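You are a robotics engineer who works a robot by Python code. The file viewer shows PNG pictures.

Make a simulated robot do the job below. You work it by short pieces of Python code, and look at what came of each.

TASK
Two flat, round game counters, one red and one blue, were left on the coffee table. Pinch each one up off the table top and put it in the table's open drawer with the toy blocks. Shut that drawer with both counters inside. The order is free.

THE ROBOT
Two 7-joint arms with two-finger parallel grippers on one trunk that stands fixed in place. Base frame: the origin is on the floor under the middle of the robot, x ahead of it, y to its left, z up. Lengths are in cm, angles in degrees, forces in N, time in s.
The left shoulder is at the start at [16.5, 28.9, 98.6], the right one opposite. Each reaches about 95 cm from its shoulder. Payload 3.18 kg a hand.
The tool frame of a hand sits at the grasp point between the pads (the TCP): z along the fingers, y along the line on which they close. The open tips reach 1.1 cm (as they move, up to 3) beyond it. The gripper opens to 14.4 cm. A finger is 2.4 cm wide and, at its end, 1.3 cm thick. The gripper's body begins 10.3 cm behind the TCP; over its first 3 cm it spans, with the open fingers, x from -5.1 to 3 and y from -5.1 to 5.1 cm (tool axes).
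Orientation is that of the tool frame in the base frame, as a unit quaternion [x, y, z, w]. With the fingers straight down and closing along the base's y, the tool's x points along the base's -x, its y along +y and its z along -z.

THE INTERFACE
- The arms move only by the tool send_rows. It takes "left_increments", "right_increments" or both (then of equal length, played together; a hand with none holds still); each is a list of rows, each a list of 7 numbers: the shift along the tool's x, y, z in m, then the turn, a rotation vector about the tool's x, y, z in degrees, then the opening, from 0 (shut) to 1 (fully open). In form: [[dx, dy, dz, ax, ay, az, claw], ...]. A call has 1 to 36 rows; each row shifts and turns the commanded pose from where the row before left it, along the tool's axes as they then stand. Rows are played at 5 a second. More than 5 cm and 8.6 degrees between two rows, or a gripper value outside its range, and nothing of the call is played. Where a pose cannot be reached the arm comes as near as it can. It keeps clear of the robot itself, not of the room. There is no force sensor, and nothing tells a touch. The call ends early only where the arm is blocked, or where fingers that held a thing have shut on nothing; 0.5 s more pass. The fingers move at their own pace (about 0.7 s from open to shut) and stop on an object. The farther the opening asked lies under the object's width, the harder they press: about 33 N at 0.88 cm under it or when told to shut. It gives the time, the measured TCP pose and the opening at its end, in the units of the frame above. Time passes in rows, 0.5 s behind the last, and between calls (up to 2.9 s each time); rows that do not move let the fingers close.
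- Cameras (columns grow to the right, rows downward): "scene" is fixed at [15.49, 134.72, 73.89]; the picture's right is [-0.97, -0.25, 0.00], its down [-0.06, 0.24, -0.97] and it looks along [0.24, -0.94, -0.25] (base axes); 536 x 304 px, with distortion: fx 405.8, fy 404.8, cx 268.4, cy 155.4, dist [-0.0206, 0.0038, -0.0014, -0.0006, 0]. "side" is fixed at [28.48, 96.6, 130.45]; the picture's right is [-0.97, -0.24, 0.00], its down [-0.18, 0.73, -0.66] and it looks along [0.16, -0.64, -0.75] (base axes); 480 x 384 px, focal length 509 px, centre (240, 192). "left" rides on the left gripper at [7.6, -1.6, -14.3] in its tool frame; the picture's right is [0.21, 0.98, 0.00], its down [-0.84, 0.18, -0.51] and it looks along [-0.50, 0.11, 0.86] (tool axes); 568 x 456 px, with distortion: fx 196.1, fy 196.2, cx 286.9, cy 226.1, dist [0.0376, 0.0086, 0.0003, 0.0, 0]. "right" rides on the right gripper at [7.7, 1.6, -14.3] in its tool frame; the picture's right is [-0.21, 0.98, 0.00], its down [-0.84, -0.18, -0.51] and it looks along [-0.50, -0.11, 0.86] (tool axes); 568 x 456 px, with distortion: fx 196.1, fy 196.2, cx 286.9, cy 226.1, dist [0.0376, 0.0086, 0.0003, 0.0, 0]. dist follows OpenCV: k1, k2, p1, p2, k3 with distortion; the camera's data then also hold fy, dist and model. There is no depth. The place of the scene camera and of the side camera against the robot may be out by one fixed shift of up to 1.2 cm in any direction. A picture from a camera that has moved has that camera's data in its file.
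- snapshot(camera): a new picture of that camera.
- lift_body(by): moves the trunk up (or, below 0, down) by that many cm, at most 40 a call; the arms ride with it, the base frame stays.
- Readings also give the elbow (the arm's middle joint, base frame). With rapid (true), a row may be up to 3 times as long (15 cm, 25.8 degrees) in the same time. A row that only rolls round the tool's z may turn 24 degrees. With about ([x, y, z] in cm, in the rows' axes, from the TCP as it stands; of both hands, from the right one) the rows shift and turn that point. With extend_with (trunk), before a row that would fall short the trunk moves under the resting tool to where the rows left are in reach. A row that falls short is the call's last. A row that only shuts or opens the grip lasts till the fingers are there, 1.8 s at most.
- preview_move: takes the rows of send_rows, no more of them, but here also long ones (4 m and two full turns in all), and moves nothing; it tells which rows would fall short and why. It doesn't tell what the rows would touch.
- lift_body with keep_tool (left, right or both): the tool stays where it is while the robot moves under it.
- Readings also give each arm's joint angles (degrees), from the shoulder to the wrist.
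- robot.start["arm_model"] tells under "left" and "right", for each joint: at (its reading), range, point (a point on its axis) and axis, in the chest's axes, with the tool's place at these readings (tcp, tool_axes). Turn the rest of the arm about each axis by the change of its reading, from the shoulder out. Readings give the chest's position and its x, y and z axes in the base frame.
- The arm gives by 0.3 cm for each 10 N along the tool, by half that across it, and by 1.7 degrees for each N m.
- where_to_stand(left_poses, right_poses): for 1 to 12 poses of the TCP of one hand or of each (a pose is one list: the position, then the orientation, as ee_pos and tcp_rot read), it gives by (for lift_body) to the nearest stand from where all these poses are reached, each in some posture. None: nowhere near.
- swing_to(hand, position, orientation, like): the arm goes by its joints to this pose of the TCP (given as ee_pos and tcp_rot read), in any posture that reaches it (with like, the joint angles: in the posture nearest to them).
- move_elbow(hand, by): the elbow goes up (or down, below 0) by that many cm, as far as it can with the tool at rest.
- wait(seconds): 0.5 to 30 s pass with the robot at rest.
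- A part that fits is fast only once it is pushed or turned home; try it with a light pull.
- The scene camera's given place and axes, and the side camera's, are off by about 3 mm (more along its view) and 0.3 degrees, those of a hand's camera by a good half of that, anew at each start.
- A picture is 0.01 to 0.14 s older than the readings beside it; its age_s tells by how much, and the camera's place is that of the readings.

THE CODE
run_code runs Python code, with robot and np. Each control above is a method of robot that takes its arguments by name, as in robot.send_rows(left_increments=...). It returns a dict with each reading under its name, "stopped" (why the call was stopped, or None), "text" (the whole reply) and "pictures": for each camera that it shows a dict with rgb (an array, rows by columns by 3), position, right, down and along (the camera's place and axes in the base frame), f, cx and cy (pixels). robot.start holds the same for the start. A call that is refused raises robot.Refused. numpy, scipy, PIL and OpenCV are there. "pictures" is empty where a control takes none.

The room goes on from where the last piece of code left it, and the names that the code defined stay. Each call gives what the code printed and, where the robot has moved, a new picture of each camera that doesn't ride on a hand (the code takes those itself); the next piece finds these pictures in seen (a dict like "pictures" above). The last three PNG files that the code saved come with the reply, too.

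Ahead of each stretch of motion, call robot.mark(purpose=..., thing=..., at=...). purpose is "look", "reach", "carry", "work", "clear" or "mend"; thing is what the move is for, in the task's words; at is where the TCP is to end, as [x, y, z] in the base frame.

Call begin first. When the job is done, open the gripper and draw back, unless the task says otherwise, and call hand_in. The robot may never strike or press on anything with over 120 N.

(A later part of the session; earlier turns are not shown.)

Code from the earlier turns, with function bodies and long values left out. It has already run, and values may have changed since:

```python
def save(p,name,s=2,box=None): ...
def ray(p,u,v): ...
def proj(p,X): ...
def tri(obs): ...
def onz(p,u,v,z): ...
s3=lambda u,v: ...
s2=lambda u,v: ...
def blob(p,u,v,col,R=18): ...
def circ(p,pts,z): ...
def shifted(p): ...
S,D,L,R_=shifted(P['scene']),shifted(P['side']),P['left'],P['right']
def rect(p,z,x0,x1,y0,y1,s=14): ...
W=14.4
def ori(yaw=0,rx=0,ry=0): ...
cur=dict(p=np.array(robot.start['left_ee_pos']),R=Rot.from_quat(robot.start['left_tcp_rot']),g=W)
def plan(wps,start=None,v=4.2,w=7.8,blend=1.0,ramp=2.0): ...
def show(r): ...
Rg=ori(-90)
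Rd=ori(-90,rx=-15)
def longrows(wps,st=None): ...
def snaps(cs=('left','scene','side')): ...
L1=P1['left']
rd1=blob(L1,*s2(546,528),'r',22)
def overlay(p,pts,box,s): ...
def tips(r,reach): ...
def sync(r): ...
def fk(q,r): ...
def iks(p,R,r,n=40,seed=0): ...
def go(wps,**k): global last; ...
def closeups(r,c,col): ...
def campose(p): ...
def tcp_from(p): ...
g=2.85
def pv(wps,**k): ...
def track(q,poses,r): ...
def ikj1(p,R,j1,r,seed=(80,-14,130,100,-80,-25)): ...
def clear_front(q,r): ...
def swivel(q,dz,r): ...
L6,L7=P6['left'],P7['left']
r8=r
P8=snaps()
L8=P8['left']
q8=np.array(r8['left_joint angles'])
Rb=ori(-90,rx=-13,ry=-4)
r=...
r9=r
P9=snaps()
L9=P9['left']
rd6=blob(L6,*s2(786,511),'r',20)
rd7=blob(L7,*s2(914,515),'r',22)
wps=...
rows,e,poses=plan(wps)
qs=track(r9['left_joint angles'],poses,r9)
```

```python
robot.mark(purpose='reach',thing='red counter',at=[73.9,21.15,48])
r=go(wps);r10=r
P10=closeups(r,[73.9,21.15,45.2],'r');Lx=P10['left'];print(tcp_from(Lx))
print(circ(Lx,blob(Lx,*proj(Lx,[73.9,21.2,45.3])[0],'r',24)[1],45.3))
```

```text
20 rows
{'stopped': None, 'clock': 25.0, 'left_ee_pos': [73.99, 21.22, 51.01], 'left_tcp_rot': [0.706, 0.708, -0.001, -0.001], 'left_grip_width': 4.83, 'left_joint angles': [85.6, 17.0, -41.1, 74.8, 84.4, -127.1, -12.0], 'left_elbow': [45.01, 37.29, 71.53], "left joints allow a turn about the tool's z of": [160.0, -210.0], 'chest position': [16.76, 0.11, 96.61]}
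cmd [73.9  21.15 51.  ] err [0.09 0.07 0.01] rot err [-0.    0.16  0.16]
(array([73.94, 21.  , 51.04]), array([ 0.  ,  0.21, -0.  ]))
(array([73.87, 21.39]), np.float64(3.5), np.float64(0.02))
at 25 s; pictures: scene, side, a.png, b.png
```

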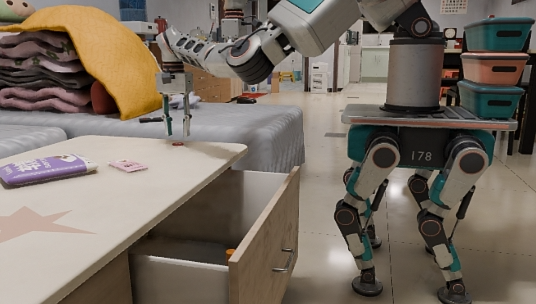

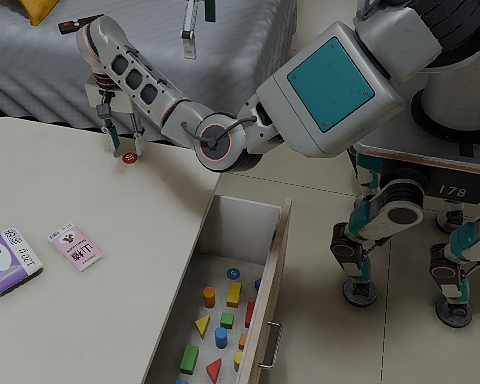

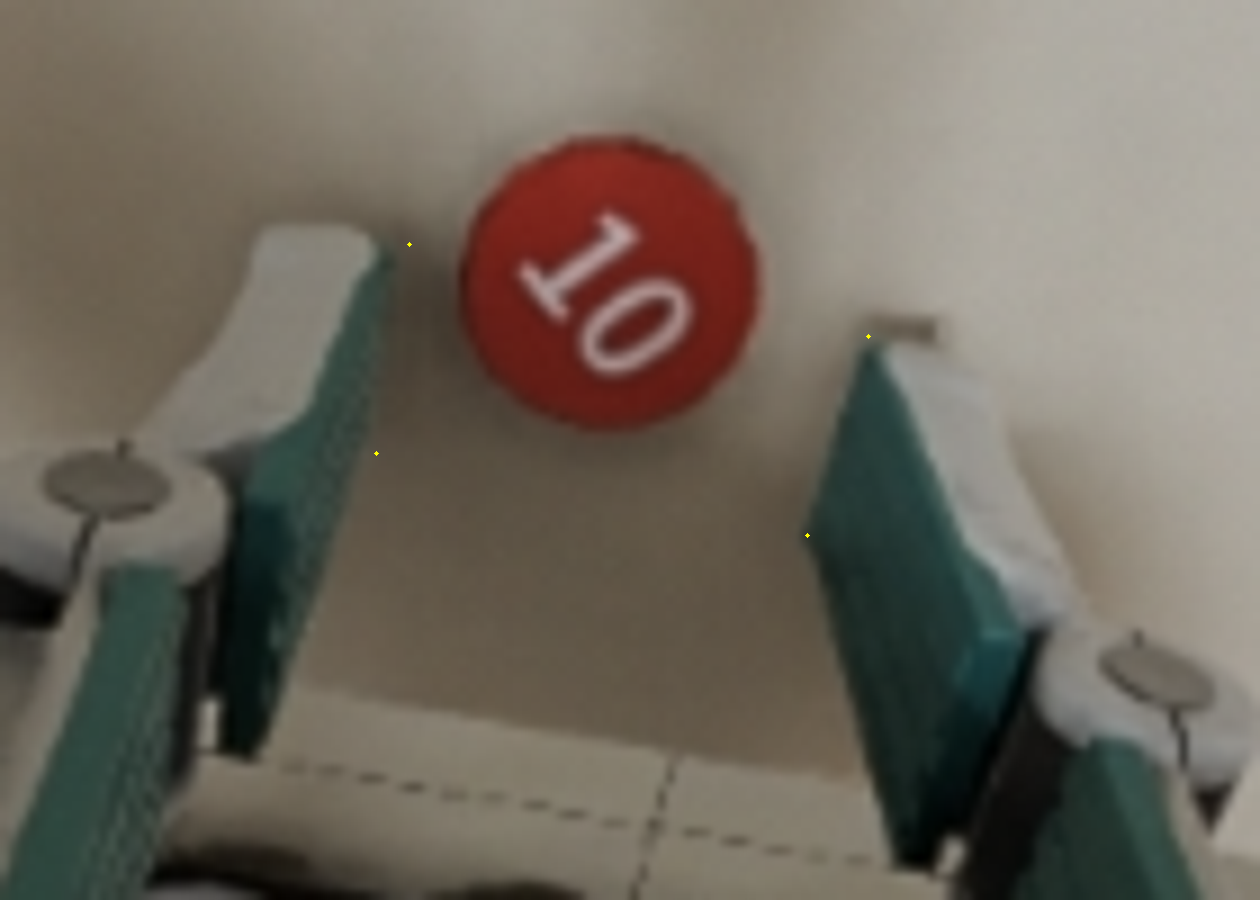

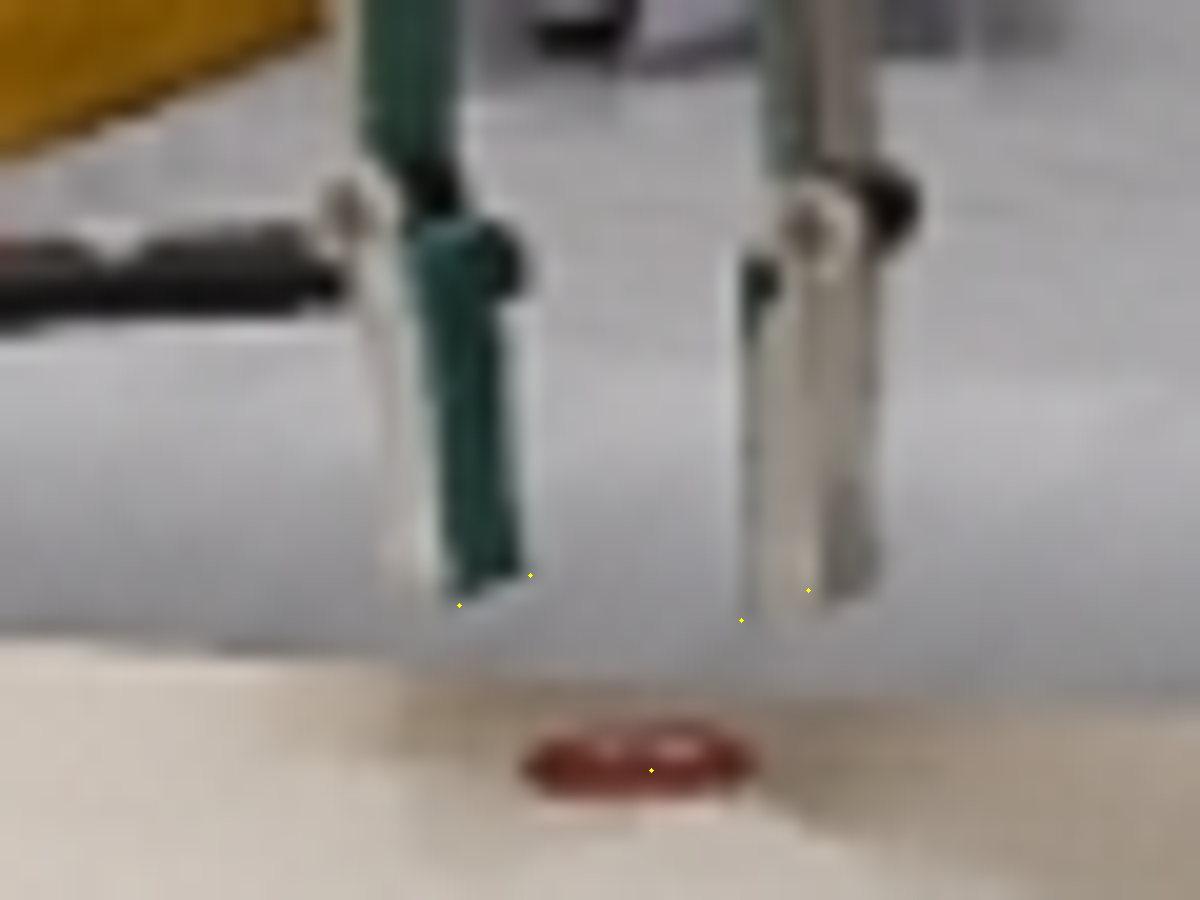

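```python
rows,e,_=plan([([73.86,21.25,47.95],Rg,5.0,1.1)])
rows+= [[0,0,0,0,0,0,w/W] for w in(4.3,3.8,3.3,2.85)]
r=robot.send_rows(left_increments=rows);cur.update(e);cur['g']=g;show(r);r11=r
P11=closeups(r,[73.9,21.15,45.2],'r');print(tcp_from(P11['left']))
```

```text
{'stopped': None, 'clock': 28.1, 'left_ee_pos': [73.83, 21.22, 48.18], 'left_tcp_rot': [0.706, 0.708, 0.0, -0.001], 'left_grip_width': 3.6, 'left_joint angles': [84.0, 16.4, -41.5, 72.0, 79.6, -121.4, -16.7], 'left_elbow': [44.07, 37.31, 71.1], "left joints allow a turn about the tool's z of": [150.0, -210.0], 'chest position': [16.72, 0.1, 96.62]}
cmd [73.86 21.25 47.95] err [-0.03 -0.03  0.23] rot err [0.08 0.08 0.16]
(array([73.9 , 21.12, 48.19]), array([-0.09,  0.08, -0.04]))
at 28 s; pictures: scene, side, a.png, b.png
```

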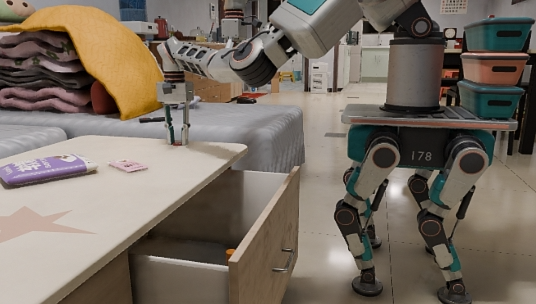

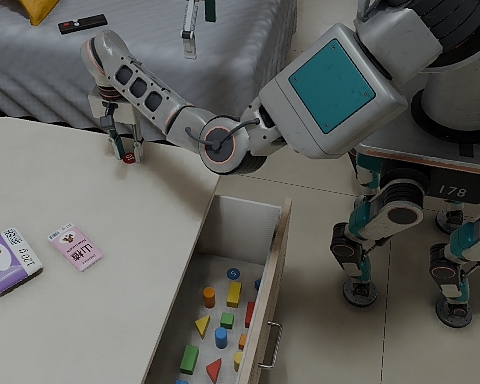

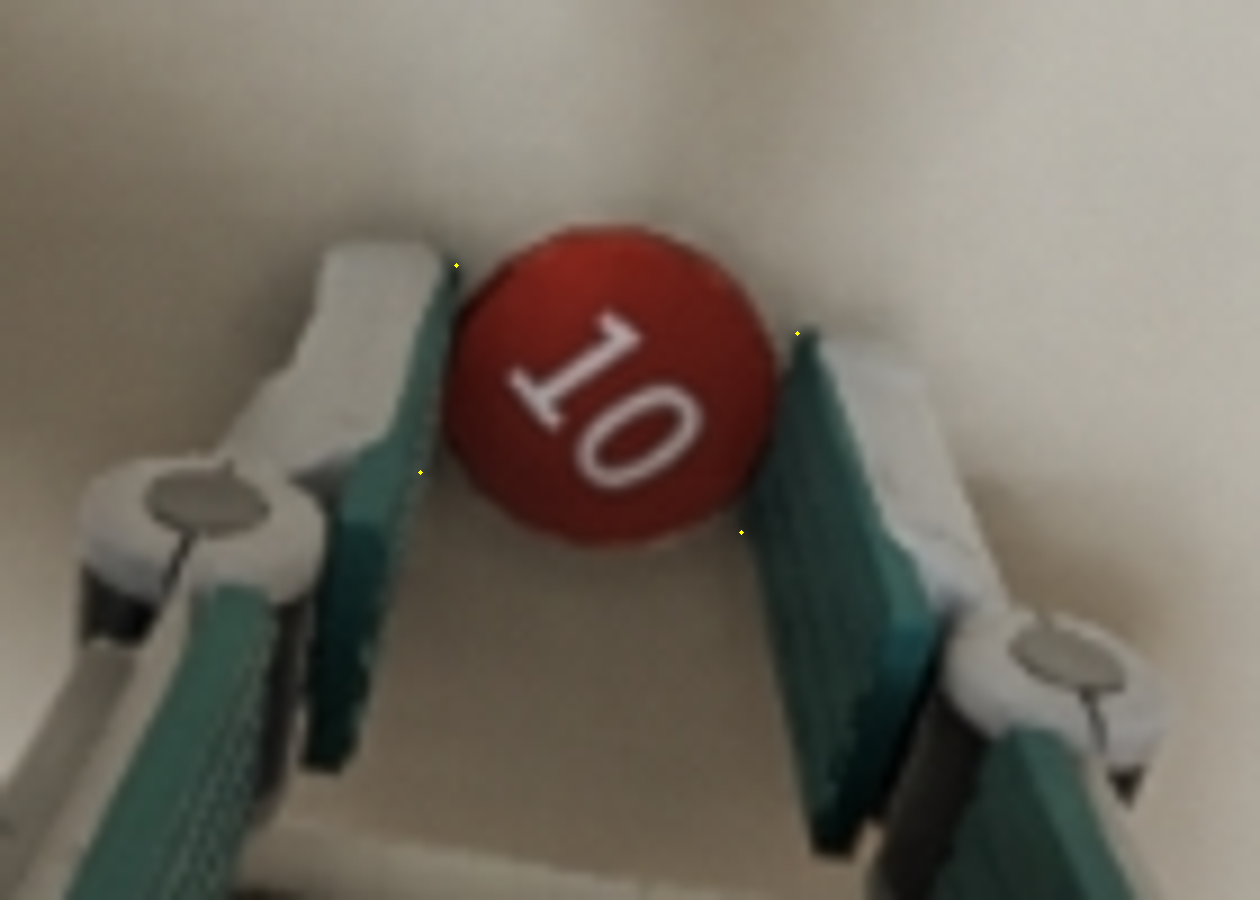

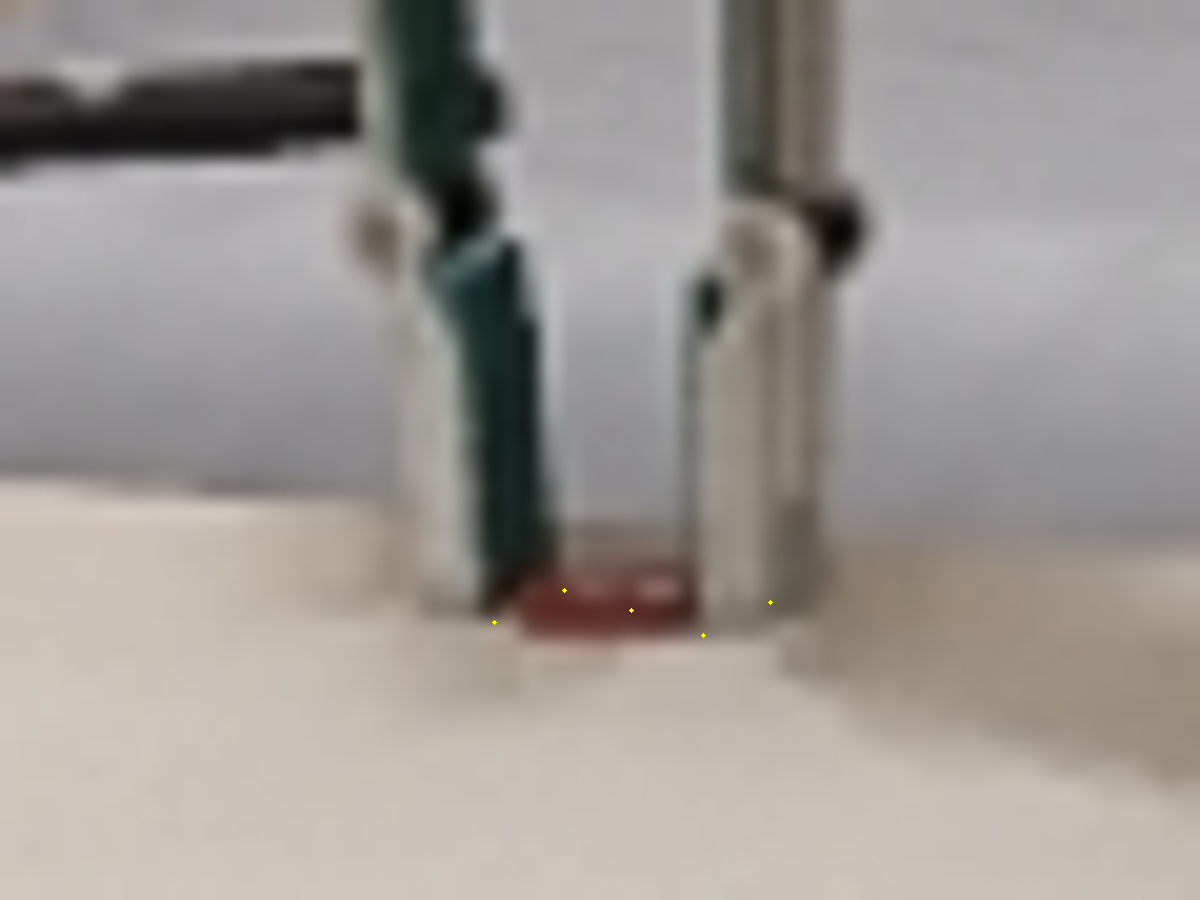

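```python
Rr_=ori(-90,rx=-14,ry=4)
wps=[([73.86,21.25,51],Rg,g,1.6),([69,22,54.5],Rg,g,3.2),([50,25.5,55],ori(-90,rx=-9),g,3.8),([45.1,27,51.5],ori(-90,rx=-12),g,3.4),([44.9,28,38],Rd,g,3.6),([45.1,27.1,23],Rd,g,3.4),([43.95,26.6,17.4],Rr_,g,1.7)]
rows,e,poses=plan(wps)
qs=track(r11['left_joint angles'],poses,r11);print(len(rows),qs[-1].round(),clear_front(qs[-1],r11))
assert clear_front(qs[-1],r11)[0]>5.6
robot.mark(purpose='carry',thing='red counter',at=[43.95,26.6,17.4])
r=go(wps);r12=r
P12=snaps();save(P12['left'],'left.png',2);save(P12['side'],'side.png',5,(150,130,370,350))
```

```text
25 [ 38.  21. -27.  72.  57. -71. -59.] (np.float64(6.0), array([ 0.4 ,  0.6 , -0.69]))
25 rows
{'stopped': None, 'clock': 33.6, 'left_ee_pos': [43.87, 26.59, 17.56], 'left_tcp_rot': [0.7, 0.703, -0.11, 0.062], 'left_grip_width': 3.6, 'left_joint angles': [37.6, 21.3, -26.7, 72.1, 56.3, -71.3, -59.0], 'left_elbow': [19.2, 40.56, 60.95], "left joints allow a turn about the tool's z of": [120.0, -120.0], 'chest position': [16.76, 0.11, 96.62]}
cmd [43.95 26.6  17.4 ] err [-0.08 -0.01  0.16] rot err [ 0.01 -0.11 -0.23]
at 34 s; pictures: scene, side, left.png, side.png
```

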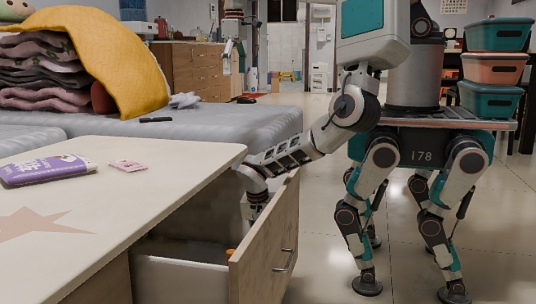

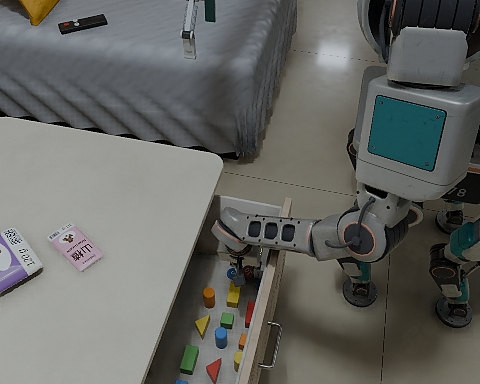

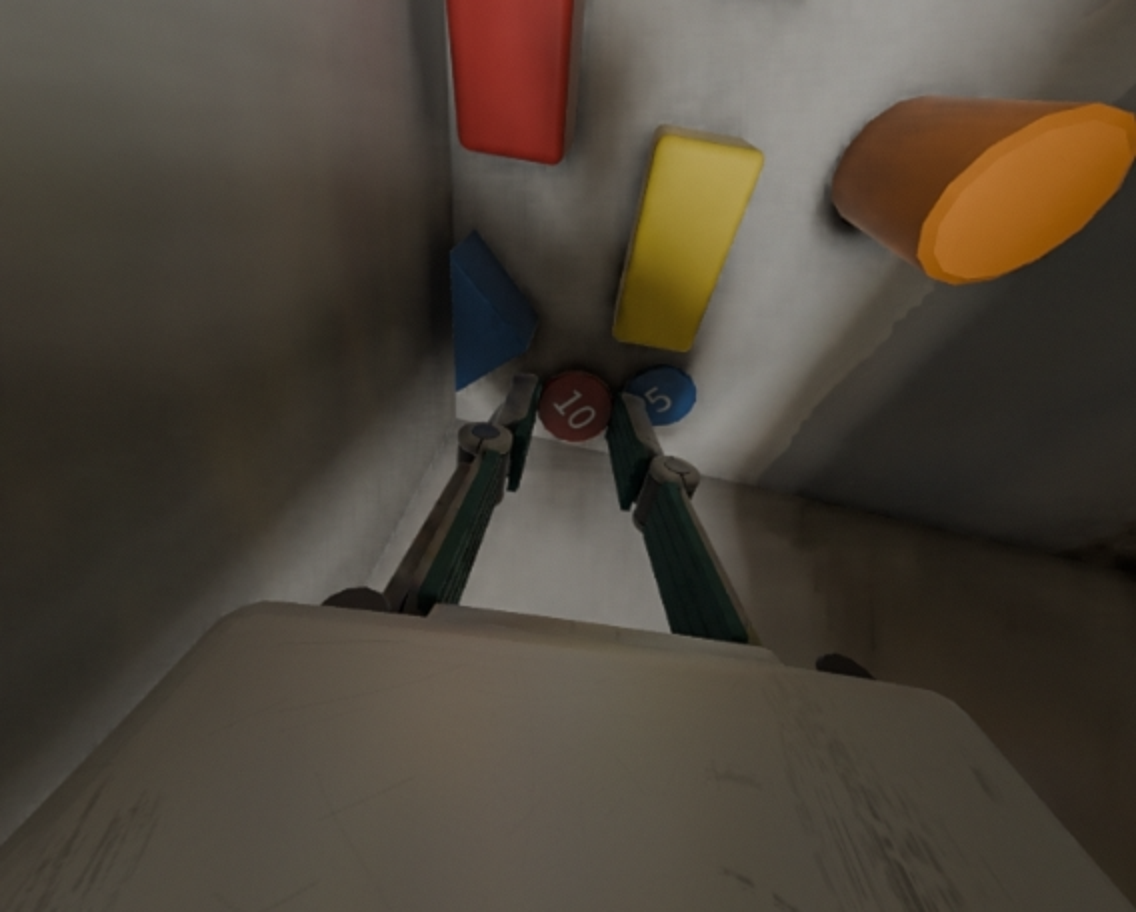

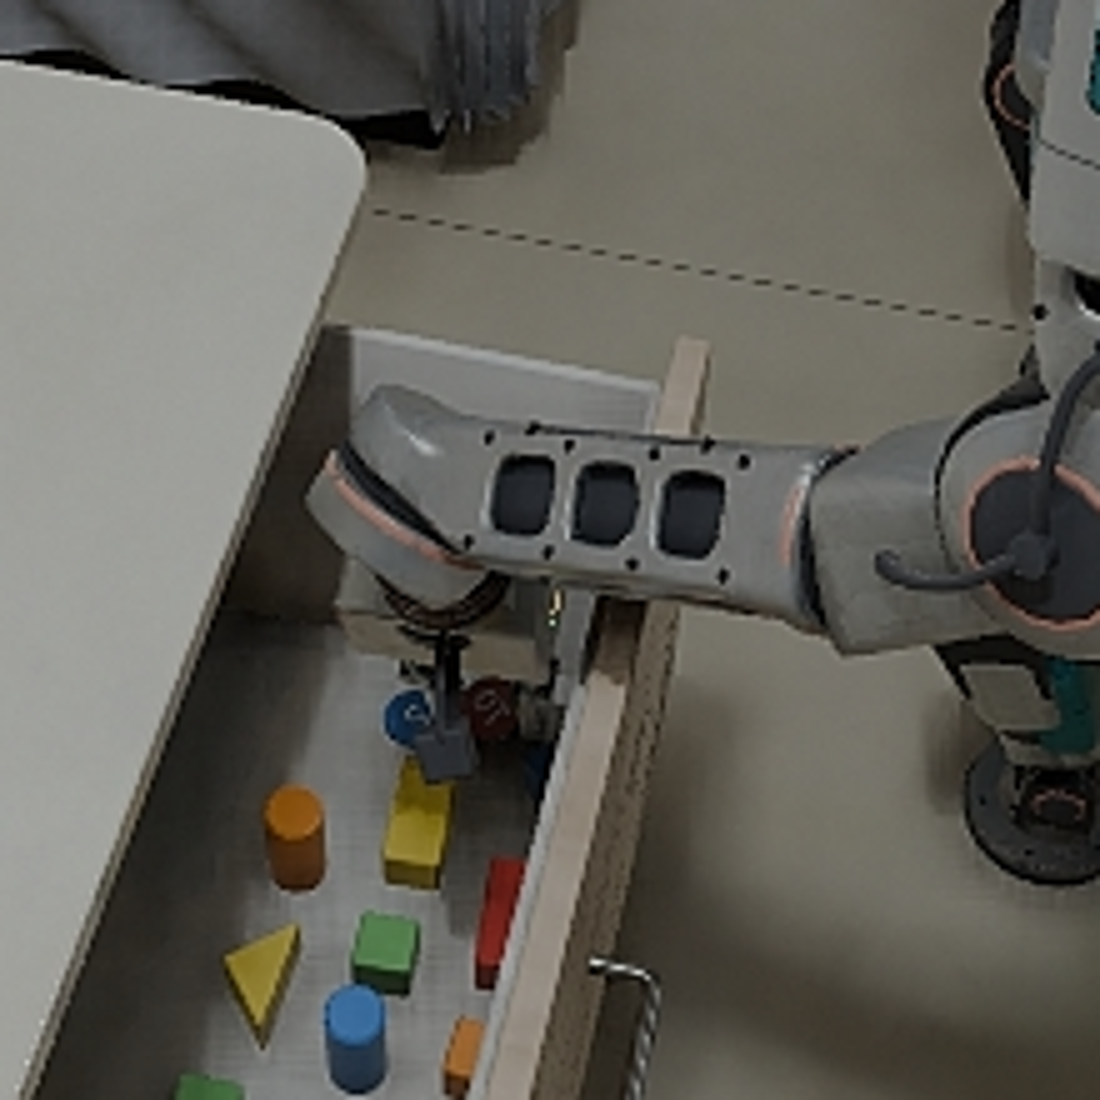

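```python
robot.mark(purpose='clear',thing='red counter',at=[43.95,26.6,17.4])
r=robot.send_rows(left_increments=[[0,0,0,0,0,0,3.8/W],[0,0,0,0,0,0,4.6/W]]);cur['g']=4.6;show(r);r13=r
P13=snaps();save(P13['left'],'left.png',2)
print('neighbour handle',[onz(L,*s2(u,v),25.4).round(1) for u,v in[(908,405),(967,415)]],'own',[onz(L,*s2(u,v),25.4).round(1) for u,v in[(545,140),(620,160)]])
def ony(p,u,v,y):
    o,d=ray(p,u,v);return o+d*(y-o[1])/d[1]
print('neighbour front edge',[ony(S,*s3(u,v),79).round(1) for u,v in[(385,770),(397,900)]],'own',[ony(S,*s3(u,v),78.5).round(1) for u,v in[(714,790),(717,900),(686,790),(689,900)]])
print('cabinet side front edge',[ony(R_,*s2(u,v),19).round(1) for u,v in[(692,213),(725,211)]])
Rp=ori(-90,ry=-48)
wps=[([44.2,26.7,19],ori(-90,rx=-14,ry=3),4.6,1.8),([45.1,27.4,23],Rd,4.6,2.8),([44.8,32,38],ori(-90,rx=-12),3.0),([43.5,36,46],ori(-90,rx=-9,ry=-6),1.0),([37,41,48],ori(-90,rx=-5,ry=-22),0),([29.5,45,45.5],ori(-90,rx=-2,ry=-38),0),([28.5,47,38.5],Rp,0,3.2),([29.8,47,36],Rp,0,1.8)]
rows,e,poses=plan(wps)
qs=track(r13['left_joint angles'],poses,r13)
def hand_pts(p,R,w):
    pts=[[0,s*(w/2+1.3+(1.0 if d<-2 else 0)+(1.5 if d<-6 else 0)),d] for s in(-1,1) for d in np.arange(3,-10.5,-1)]+[[0,s*5.1,d] for s in(-1,1) for d in np.arange(-10.3,-28,-1)]
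    return p+R.apply(np.array(pts))
def boxd(X,x0,x1,z0,z1): return np.hypot(np.maximum(0,np.maximum(x0-X[:,0],X[:,0]-x1)),np.maximum(0,np.maximum(z0-X[:,2],X[:,2]-z1))).min().round(1)
for (p,R),q,row in zip(poses,qs,rows):
    X=hand_pts(p,R,row[6]*W);print(p.round(1),'front',boxd(X,34.8,37.5,10,40.4),'top',boxd(X,51.7,100,42,45.2),q.round(),fk(q,r13)[2][[3,5]].round().tolist())
print(robot.preview_move(left_increments=rows)['text'])
print(pv(wps+[([51,47,36],Rp,0)]))
```

```text
{'stopped': None, 'clock': 34.3, 'left_ee_pos': [43.91, 26.57, 17.36], 'left_tcp_rot': [0.7, 0.703, -0.11, 0.062], 'left_grip_width': 4.54, 'left_joint angles': [37.5, 21.4, -26.7, 72.1, 56.3, -71.2, -59.0], 'left_elbow': [19.2, 40.56, 60.95], "left joints allow a turn about the tool's z of": [120.0, -120.0], 'chest position': [16.76, 0.11, 96.62]}
cmd [43.95 26.6  17.4 ] err [-0.04 -0.03 -0.04] rot err [ 0.01 -0.11 -0.23]
neighbour handle [array([ 51.5, 103.6,  25.4]), array([ 51.3, 112.8,  25.4])] own [array([31.6, 44.9, 25.4]), array([31.5, 53.4, 25.4])]
neighbour front edge [array([55.2, 79. , 38.7]), array([55.3, 79. , 29.8])] own [array([34.8, 78.5, 40. ]), array([34.8, 78.5, 33.1]), array([36.5, 78.5, 39.8]), array([36.5, 78.5, 32.8])]
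cabinet side front edge [array([57.1, 19. , 13.5]), array([57.1, 19. , 28.2])]
[44.  26.6 17.8] front 0.9 top 0.9 [ 37.  22. -27.  73.  56. -72. -58.] [[19.0, 41.0, 61.0], [46.0, 33.0, 42.0]]
[44.3 26.8 19.3] front 1.0 top 1.1 [ 36.  23. -26.  77.  57. -73. -56.] [[18.0, 42.0, 61.0], [45.0, 33.0, 44.0]]
[44.8 27.2 21.7] front 1.3 top 1.4 [ 34.  25. -25.  84.  58. -75. -54.] [[17.0, 43.0, 62.0], [45.0, 34.0, 46.0]]
[45. 28. 25.] front 1.5 top 1.5 [ 32.  28. -24.  91.  60. -79. -50.] [[16.0, 45.0, 63.0], [45.0, 34.0, 49.0]]
[45.  29.2 28.8] front 1.7 top 1.6 [ 30.  32. -22.  99.  63. -85. -45.] [[15.0, 47.0, 64.0], [45.0, 35.0, 53.0]]
[44.9 30.4 32.7] front 1.8 top 1.2 [ 29.  35. -20. 106.  66. -90. -40.] [[15.0, 49.0, 65.0], [45.0, 36.0, 57.0]]
[44.8 31.6 36.5] front 3.4 top 1.6 [ 28.  39. -18. 113.  70. -95. -35.] [[15.0, 51.0, 67.0], [45.0, 37.0, 61.0]]
[44.4 33.1 40.2] front 4.3 top 3.2 [ 25.  44. -15. 120.  73. -97. -31.] [[14.0, 53.0, 69.0], [44.0, 38.0, 65.0]]
[43.7 34.9 43.7] front 4.4 top 5.4 [ 20.  48. -10. 127.  73. -96. -29.] [[12.0, 56.0, 71.0], [42.0, 39.0, 68.0]]
[42.1 37.  46.1] front 4.2 top 7.4 [  9.  51.  -2. 133.  69. -90. -31.] [[9.0, 57.0, 74.0], [38.0, 41.0, 71.0]]
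[39.3 39.2 47.3] front 3.8 top 10.1 [ -7.  47.  10. 138.  58. -79. -39.] [[2.0, 56.0, 77.0], [32.0, 42.0, 71.0]]
[36.2 41.3 47.4] front 3.7 top 13.1 [-21.  39.  18. 140.  47. -63. -53.] [[-5.0, 53.0, 80.0], [26.0, 43.0, 70.0]]
[32.8 43.2 46.6] front 3.3 top 16.2 [-31.  31.  21. 137.  39. -43. -66.] [[-10.0, 49.0, 83.0], [20.0, 45.0, 68.0]]
[30.2 44.8 44.9] front 3.4 top 18.6 [-36.  27.  19. 131.  33. -23. -77.] [[-12.0, 47.0, 85.0], [15.0, 46.0, 65.0]]
[29.1 45.9 42.4] front 2.8 top 19.7 [-35.  26.  16. 123.  28. -10. -83.] [[-12.0, 46.0, 84.0], [12.0, 46.0, 61.0]]
[28.8 46.6 39.6] front 2.9 top 20.2 [-31.  26.  13. 115.  25.  -0. -87.] [[-12.0, 46.0, 82.0], [11.0, 47.0, 57.0]]
[29.1 47.  37.5] front 2.6 top 20.3 [-27.  26.  10. 110.  24.   5. -88.] [[-11.0, 45.0, 81.0], [10.0, 47.0, 54.0]]
[29.6 47.  36.4] front 2.1 top 20.1 [-25.  26.   9. 108.  23.   5. -88.] [[-10.0, 45.0, 79.0], [11.0, 47.0, 53.0]]
[29.8 47.  36. ] front 1.9 top 20.1 [-25.  26.   9. 107.  23.   5. -88.] [[-10.0, 45.0, 79.0], [11.0, 47.0, 53.0]]
every row is in reach
(24, 'every row is in reach')
at 34 s; pictures: scene, side, left.png
```

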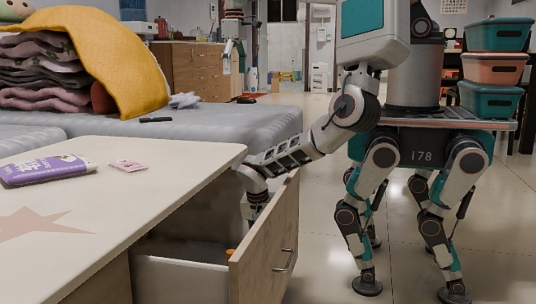

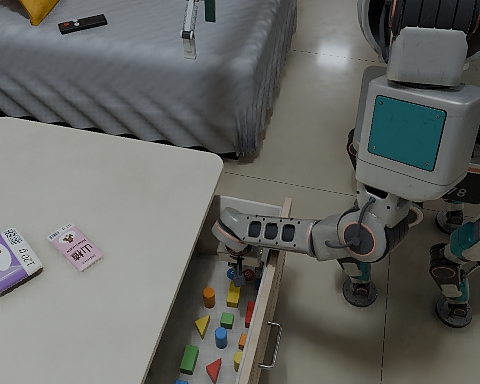

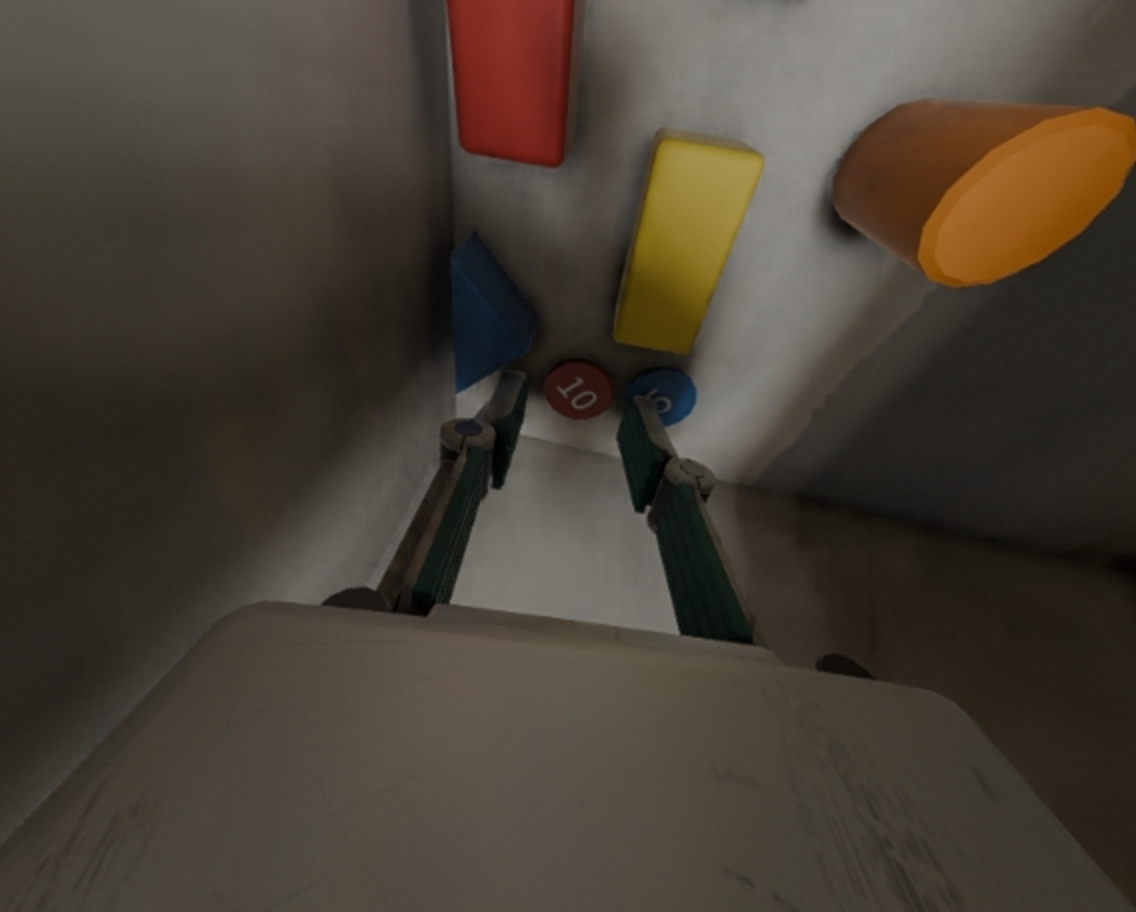

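```python
Rp=ori(-90,rx=-10,ry=-43)
tipc=np.array([Rp.apply([a,b,3]) for a in(-1.2,1.2) for b in(-1.3,1.3)]);off=tipc[tipc[:,0].argmax()];print('contact offset',off)
wps=[([44.2,26.7,19],ori(-90,rx=-14,ry=3),4.6,1.8),([45.1,27.4,23],Rd,4.6,2.8),([44.7,33,38],ori(-90,rx=-14),3.0,3.8),([43.5,38,46],ori(-90,rx=-13,ry=-5),1.0,3.8),([37,44,48],ori(-90,rx=-12,ry=-18),0,3.8),([29.7,48,45.5],ori(-90,rx=-11,ry=-31),0,3.6),([28.7,49,37],Rp,0,3.2),([30.4,49,33.8],Rp,0,1.8)]
rows,e,poses=plan(wps)
rows2,e2,poses2=plan([([55.2-off[0],49,33.8],Rp,0,4)],start=e)
qs=track(r13['left_joint angles'],poses+poses2,r13)
for i,((p,R),q,row) in enumerate(zip(poses+poses2,qs,rows+rows2)):
    X=hand_pts(p,R,row[6]*W);print(p.round(1),'front',boxd(X,34.8,37.5,10,40.4),'top',boxd(X,51.7,100,42,45.2),q.round(),fk(q,r13)[2][[3,5]].round().tolist())
print(robot.preview_move(left_increments=rows+rows2)['text'])
```

```text
contact offset [ 3.10778496  0.66082477 -1.4265284 ]
[44.  26.6 17.8] front 0.9 top 0.9 [ 37.  22. -27.  73.  56. -72. -58.] [[19.0, 41.0, 61.0], [46.0, 33.0, 42.0]]
[44.3 26.8 19.3] front 1.0 top 1.1 [ 36.  23. -26.  78.  57. -73. -56.] [[18.0, 42.0, 61.0], [45.0, 33.0, 44.0]]
[44.8 27.2 21.8] front 1.3 top 1.4 [ 34.  25. -25.  84.  58. -75. -54.] [[17.0, 43.0, 62.0], [45.0, 34.0, 46.0]]
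[45.  28.1 24.9] front 1.5 top 1.6 [ 32.  28. -23.  91.  60. -79. -51.] [[16.0, 45.0, 63.0], [45.0, 35.0, 49.0]]
[45.  29.4 28.4] front 1.6 top 1.6 [ 30.  32. -22.  98.  63. -83. -47.] [[15.0, 47.0, 64.0], [45.0, 36.0, 53.0]]
[44.9 30.7 31.9] front 1.7 top 1.3 [ 29.  35. -20. 104.  67. -88. -43.] [[15.0, 49.0, 65.0], [45.0, 37.0, 56.0]]
[44.8 32.  35.4] front 2.5 top 1.5 [ 27.  39. -18. 110.  71. -91. -39.] [[14.0, 51.0, 67.0], [45.0, 38.0, 60.0]]
[44.5 33.6 38.7] front 3.5 top 2.1 [ 25.  44. -15. 116.  75. -93. -36.] [[14.0, 54.0, 69.0], [44.0, 40.0, 63.0]]
[44.1 35.5 41.9] front 4.4 top 4.4 [ 21.  48. -10. 121.  78. -92. -35.] [[13.0, 56.0, 71.0], [43.0, 41.0, 66.0]]
[43.4 37.5 44.8] front 4.4 top 6.2 [ 15.  53.  -3. 126.  79. -89. -36.] [[11.0, 58.0, 74.0], [41.0, 43.0, 69.0]]
[41.6 39.8 46.5] front 4.1 top 8.1 [  2.  53.   8. 130.  77. -83. -42.] [[7.0, 58.0, 77.0], [38.0, 45.0, 71.0]]
[38.9 42.2 47.4] front 3.8 top 10.6 [-11.  47.  20. 133.  74. -76. -53.] [[1.0, 56.0, 78.0], [33.0, 48.0, 71.0]]
[36.1 44.3 47.5] front 3.9 top 13.3 [-20.  39.  28. 133.  72. -68. -67.] [[-4.0, 53.0, 80.0], [28.0, 50.0, 71.0]]
[33.2 46.1 46.7] front 3.5 top 16.1 [-26.  31.  31. 131.  73. -57. -84.] [[-9.0, 49.0, 81.0], [23.0, 51.0, 69.0]]
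[30.7 47.5 45.3] front 3.4 top 18.4 [ -30.   26.   32.  127.   78.  -47. -102.] [[-11.0, 47.0, 82.0], [18.0, 52.0, 67.0]]
[29.4 48.3 42.9] front 2.8 top 19.5 [ -29.   23.   30.  121.   85.  -39. -119.] [[-12.0, 45.0, 82.0], [15.0, 53.0, 63.0]]
[29.  48.7 39.8] front 2.9 top 20.1 [ -26.   20.   27.  113.   95.  -35. -138.] [[-11.0, 43.0, 79.0], [14.0, 53.0, 59.0]]
[29.  48.9 37.2] front 2.8 top 20.7 [ -21.   17.   27.  106.  104.  -36. -151.] [[-11.0, 41.0, 77.0], [12.0, 53.0, 56.0]]
[29.6 49.  35.3] front 2.2 top 20.7 [ -18.   16.   26.  102.  106.  -37. -155.] [[-10.0, 40.0, 75.0], [13.0, 53.0, 53.0]]
[30.2 49.  34.2] front 1.6 top 20.6 [ -16.   16.   25.  100.  105.  -37. -156.] [[-9.0, 40.0, 74.0], [13.0, 53.0, 52.0]]
[30.4 49.  33.8] front 1.4 top 20.6 [ -15.   16.   25.  100.  105.  -37. -156.] [[-9.0, 40.0, 74.0], [14.0, 53.0, 52.0]]
[31.2 49.  33.8] front 0.6 top 19.9 [ -14.   17.   25.  100.  104.  -36. -154.] [[-8.0, 41.0, 73.0], [14.0, 53.0, 52.0]]
[33.8 49.  33.8] front 0.0 top 17.7 [ -12.   19.   23.  100.   99.  -34. -149.] [[-7.0, 42.0, 73.0], [17.0, 53.0, 52.0]]
[37.5 49.  33.8] front 0.0 top 14.7 [  -8.   22.   20.  100.   93.  -33. -140.] [[-5.0, 44.0, 71.0], [21.0, 53.0, 52.0]]
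[41.2 49.  33.8] front 0.0 top 11.7 [  -4.   24.   18.   99.   86.  -33. -132.] [[-3.0, 45.0, 70.0], [24.0, 53.0, 52.0]]
[45.  49.  33.8] front 0.0 top 8.4 [   1.   26.   16.   98.   81.  -35. -125.] [[-0.0, 45.0, 68.0], [28.0, 53.0, 52.0]]
[48.7 49.  33.8] front 0.0 top 5.0 [   7.   26.   15.   96.   77.  -37. -120.] [[3.0, 46.0, 67.0], [32.0, 53.0, 52.0]]
[51.2 49.  33.8] front 0.5 top 2.4 [  11.   27.   14.   94.   75.  -39. -117.] [[5.0, 46.0, 66.0], [34.0, 53.0, 52.0]]
[52.1 49.  33.8] front 1.1 top 1.6 [  12.   27.   13.   93.   74.  -39. -116.] [[5.0, 46.0, 66.0], [35.0, 53.0, 52.0]]
every row is in reach
at 34 s; pictures: scene, side
```

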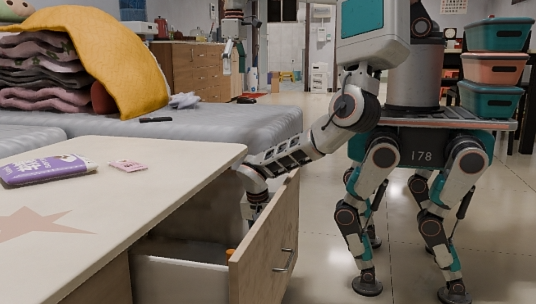

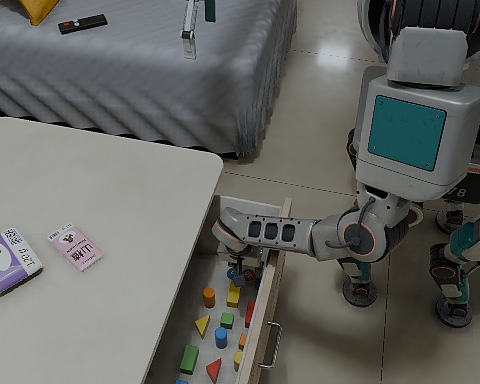

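```python
Rp=ori(-90,ry=-48)
tipc=np.array([Rp.apply([a,b,3]) for a in(-1.2,1.2) for b in(-1.3,1.3)]);off=tipc[tipc[:,0].argmax()];print('contact offset',off)
wps=[([44.2,26.7,19],ori(-90,rx=-14,ry=3),4.6,1.8),([45.1,27.4,23],Rd,4.6,2.8),([44.7,34,38],ori(-90,rx=-12),3.0,3.8),([43.5,39.5,46],ori(-90,rx=-9,ry=-5),1.0,3.8),([37,45.5,48],ori(-90,rx=-6,ry=-19),0,3.8),([29.7,48.5,45.5],ori(-90,rx=-3,ry=-34),0,3.6),([28.6,49,37],Rp,0,3.2),([30.3,49,33.2],Rp,0,1.8)]
rows,e,poses=plan(wps)
rows2,e2,poses2=plan([([55.2-off[0],49,33.2],Rp,0,4)],start=e)
qs=track(r13['left_joint angles'],poses+poses2,r13)
for i,((p,R),q,row) in enumerate(zip(poses+poses2,qs,rows+rows2)):
    X=hand_pts(p,R,row[6]*W);print(p.round(1),'front',boxd(X,34.8,37.5,10,40.4),'top',boxd(X,51.7,100,42,45.2),q.round(),fk(q,r13)[2][[3,5]].round().tolist())
print(robot.preview_move(left_increments=rows+rows2)['text'])
```

```text
contact offset [ 3.09930426 -1.2        -1.04130355]
[44.  26.6 17.8] front 0.9 top 0.9 [ 37.  22. -27.  73.  56. -72. -58.] [[19.0, 41.0, 61.0], [46.0, 33.0, 42.0]]
[44.3 26.8 19.4] front 1.0 top 1.1 [ 36.  23. -26.  78.  57. -73. -56.] [[18.0, 42.0, 61.0], [45.0, 33.0, 44.0]]
[44.8 27.3 22. ] front 1.3 top 1.4 [ 34.  25. -25.  84.  58. -75. -54.] [[17.0, 43.0, 62.0], [45.0, 34.0, 46.0]]
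[45.  28.4 25.1] front 1.5 top 1.6 [ 32.  28. -23.  91.  60. -79. -51.] [[16.0, 45.0, 63.0], [45.0, 35.0, 49.0]]
[45.  29.8 28.5] front 1.6 top 1.6 [ 30.  32. -22.  98.  63. -84. -46.] [[15.0, 47.0, 64.0], [45.0, 36.0, 53.0]]
[44.9 31.4 32. ] front 1.7 top 1.2 [ 29.  36. -20. 105.  67. -88. -42.] [[15.0, 49.0, 65.0], [45.0, 37.0, 56.0]]
[44.8 32.9 35.5] front 2.6 top 1.5 [ 27.  40. -18. 110.  71. -92. -38.] [[14.0, 52.0, 67.0], [45.0, 38.0, 60.0]]
[44.5 34.7 38.8] front 3.6 top 2.2 [ 25.  44. -15. 116.  74. -94. -35.] [[14.0, 54.0, 69.0], [44.0, 40.0, 63.0]]
[44.1 36.7 42. ] front 4.4 top 4.4 [ 21.  49. -10. 121.  76. -94. -33.] [[13.0, 56.0, 71.0], [43.0, 41.0, 67.0]]
[43.4 38.9 44.8] front 4.4 top 6.2 [ 15.  53.  -4. 126.  77. -92. -34.] [[11.0, 58.0, 74.0], [41.0, 43.0, 69.0]]
[41.5 41.3 46.5] front 4.1 top 8.1 [  2.  54.   8. 131.  73. -85. -38.] [[7.0, 59.0, 77.0], [38.0, 45.0, 71.0]]
[38.8 43.8 47.4] front 3.8 top 10.7 [-12.  47.  20. 135.  67. -77. -49.] [[1.0, 56.0, 79.0], [32.0, 47.0, 71.0]]
[35.9 45.8 47.4] front 3.8 top 13.4 [-22.  38.  27. 135.  61. -66. -63.] [[-5.0, 52.0, 80.0], [27.0, 48.0, 71.0]]
[32.8 47.2 46.6] front 3.4 top 16.3 [-29.  29.  29. 134.  58. -51. -78.] [[-10.0, 48.0, 82.0], [21.0, 49.0, 69.0]]
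[30.4 48.2 44.9] front 3.2 top 18.6 [-33.  25.  27. 129.  57. -34. -94.] [[-12.0, 46.0, 84.0], [16.0, 50.0, 66.0]]
[29.3 48.7 42.3] front 2.6 top 19.5 [ -33.   26.   22.  122.   57.  -17. -105.] [[-12.0, 46.0, 84.0], [13.0, 50.0, 62.0]]
[28.9 48.9 39.2] front 2.9 top 20.2 [ -31.   30.   14.  113.   56.   -0. -113.] [[-10.0, 48.0, 83.0], [11.0, 49.0, 57.0]]
[29.  49.  36.6] front 2.7 top 20.7 [ -28.   33.    7.  107.   53.   10. -115.] [[-9.0, 49.0, 81.0], [10.0, 49.0, 54.0]]
[29.6 49.  34.8] front 2.1 top 20.7 [ -24.   34.    4.  103.   52.   13. -114.] [[-8.0, 50.0, 80.0], [11.0, 49.0, 52.0]]
[30.1 49.  33.6] front 1.6 top 20.8 [ -22.   34.    2.  100.   52.   13. -114.] [[-7.0, 50.0, 79.0], [11.0, 49.0, 50.0]]
[30.3 49.  33.2] front 1.4 top 20.8 [ -21.   34.    2.  100.   51.   13. -114.] [[-7.0, 50.0, 78.0], [12.0, 49.0, 50.0]]
[31.1 49.  33.2] front 0.6 top 20.0 [ -20.   34.    2.  100.   52.   12. -114.] [[-6.0, 49.0, 78.0], [12.0, 49.0, 50.0]]
[33.7 49.  33.2] front 0.0 top 17.8 [ -17.   32.    4.  100.   54.    6. -115.] [[-6.0, 49.0, 76.0], [15.0, 49.0, 50.0]]
[37.5 49.  33.2] front 0.0 top 14.9 [ -12.   29.    7.  101.   55.   -2. -114.] [[-5.0, 47.0, 74.0], [19.0, 49.0, 50.0]]
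[41.2 49.  33.2] front 0.0 top 12.3 [  -6.   26.    9.  100.   55.  -10. -113.] [[-4.0, 45.0, 71.0], [23.0, 49.0, 50.0]]
[44.9 49.  33.2] front 0.0 top 9.0 [  -1.   24.   11.   99.   54.  -17. -111.] [[-1.0, 44.0, 69.0], [26.0, 49.0, 50.0]]
[48.7 49.  33.2] front 0.0 top 5.8 [   5.   22.   11.   97.   52.  -22. -109.] [[1.0, 43.0, 66.0], [30.0, 49.0, 50.0]]
[51.3 49.  33.2] front 0.0 top 3.4 [   9.   21.   11.   96.   51.  -25. -107.] [[3.0, 43.0, 65.0], [33.0, 49.0, 50.0]]
[52.1 49.  33.2] front 0.0 top 2.6 [  10.   21.   11.   95.   51.  -26. -107.] [[4.0, 43.0, 65.0], [33.0, 49.0, 50.0]]
every row is in reach
at 34 s; pictures: scene, side
```

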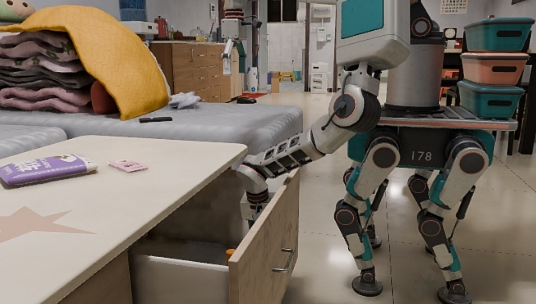

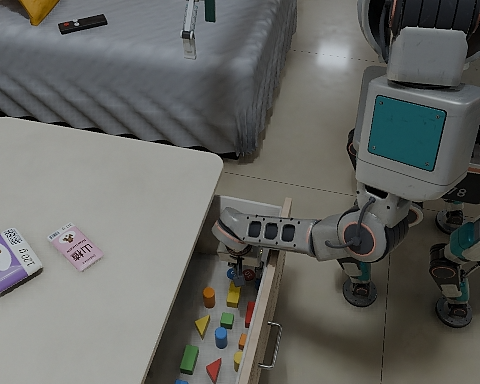

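```python
robot.mark(purpose='reach',thing='drawer',at=[30.3,49,33.2])
r=go(wps);r14=r
P14=snaps();save(P14['left'],'left.png',2);save(P14['scene'],'scene.png',3);save(P14['side'],'side.png',3)
```

```text
21 rows
{'stopped': None, 'clock': 39.0, 'left_ee_pos': [30.24, 49.01, 33.12], 'left_tcp_rot': [0.645, 0.647, 0.288, 0.288], 'left_grip_width': 0.0, 'left_joint angles': [-20.7, 37.5, -1.1, 99.6, 59.5, 16.8, -121.7], 'left_elbow': [-5.67, 50.89, 78.9], "left joints allow a turn about the tool's z of": [160.0, -310.0], 'chest position': [16.77, 0.11, 96.58]}
cmd [30.3 49.  33.2] err [-0.06  0.01 -0.08] rot err [-0.07 -0.06  0.15]
at 39 s; pictures: scene, side, left.png, scene.png, side.png
```

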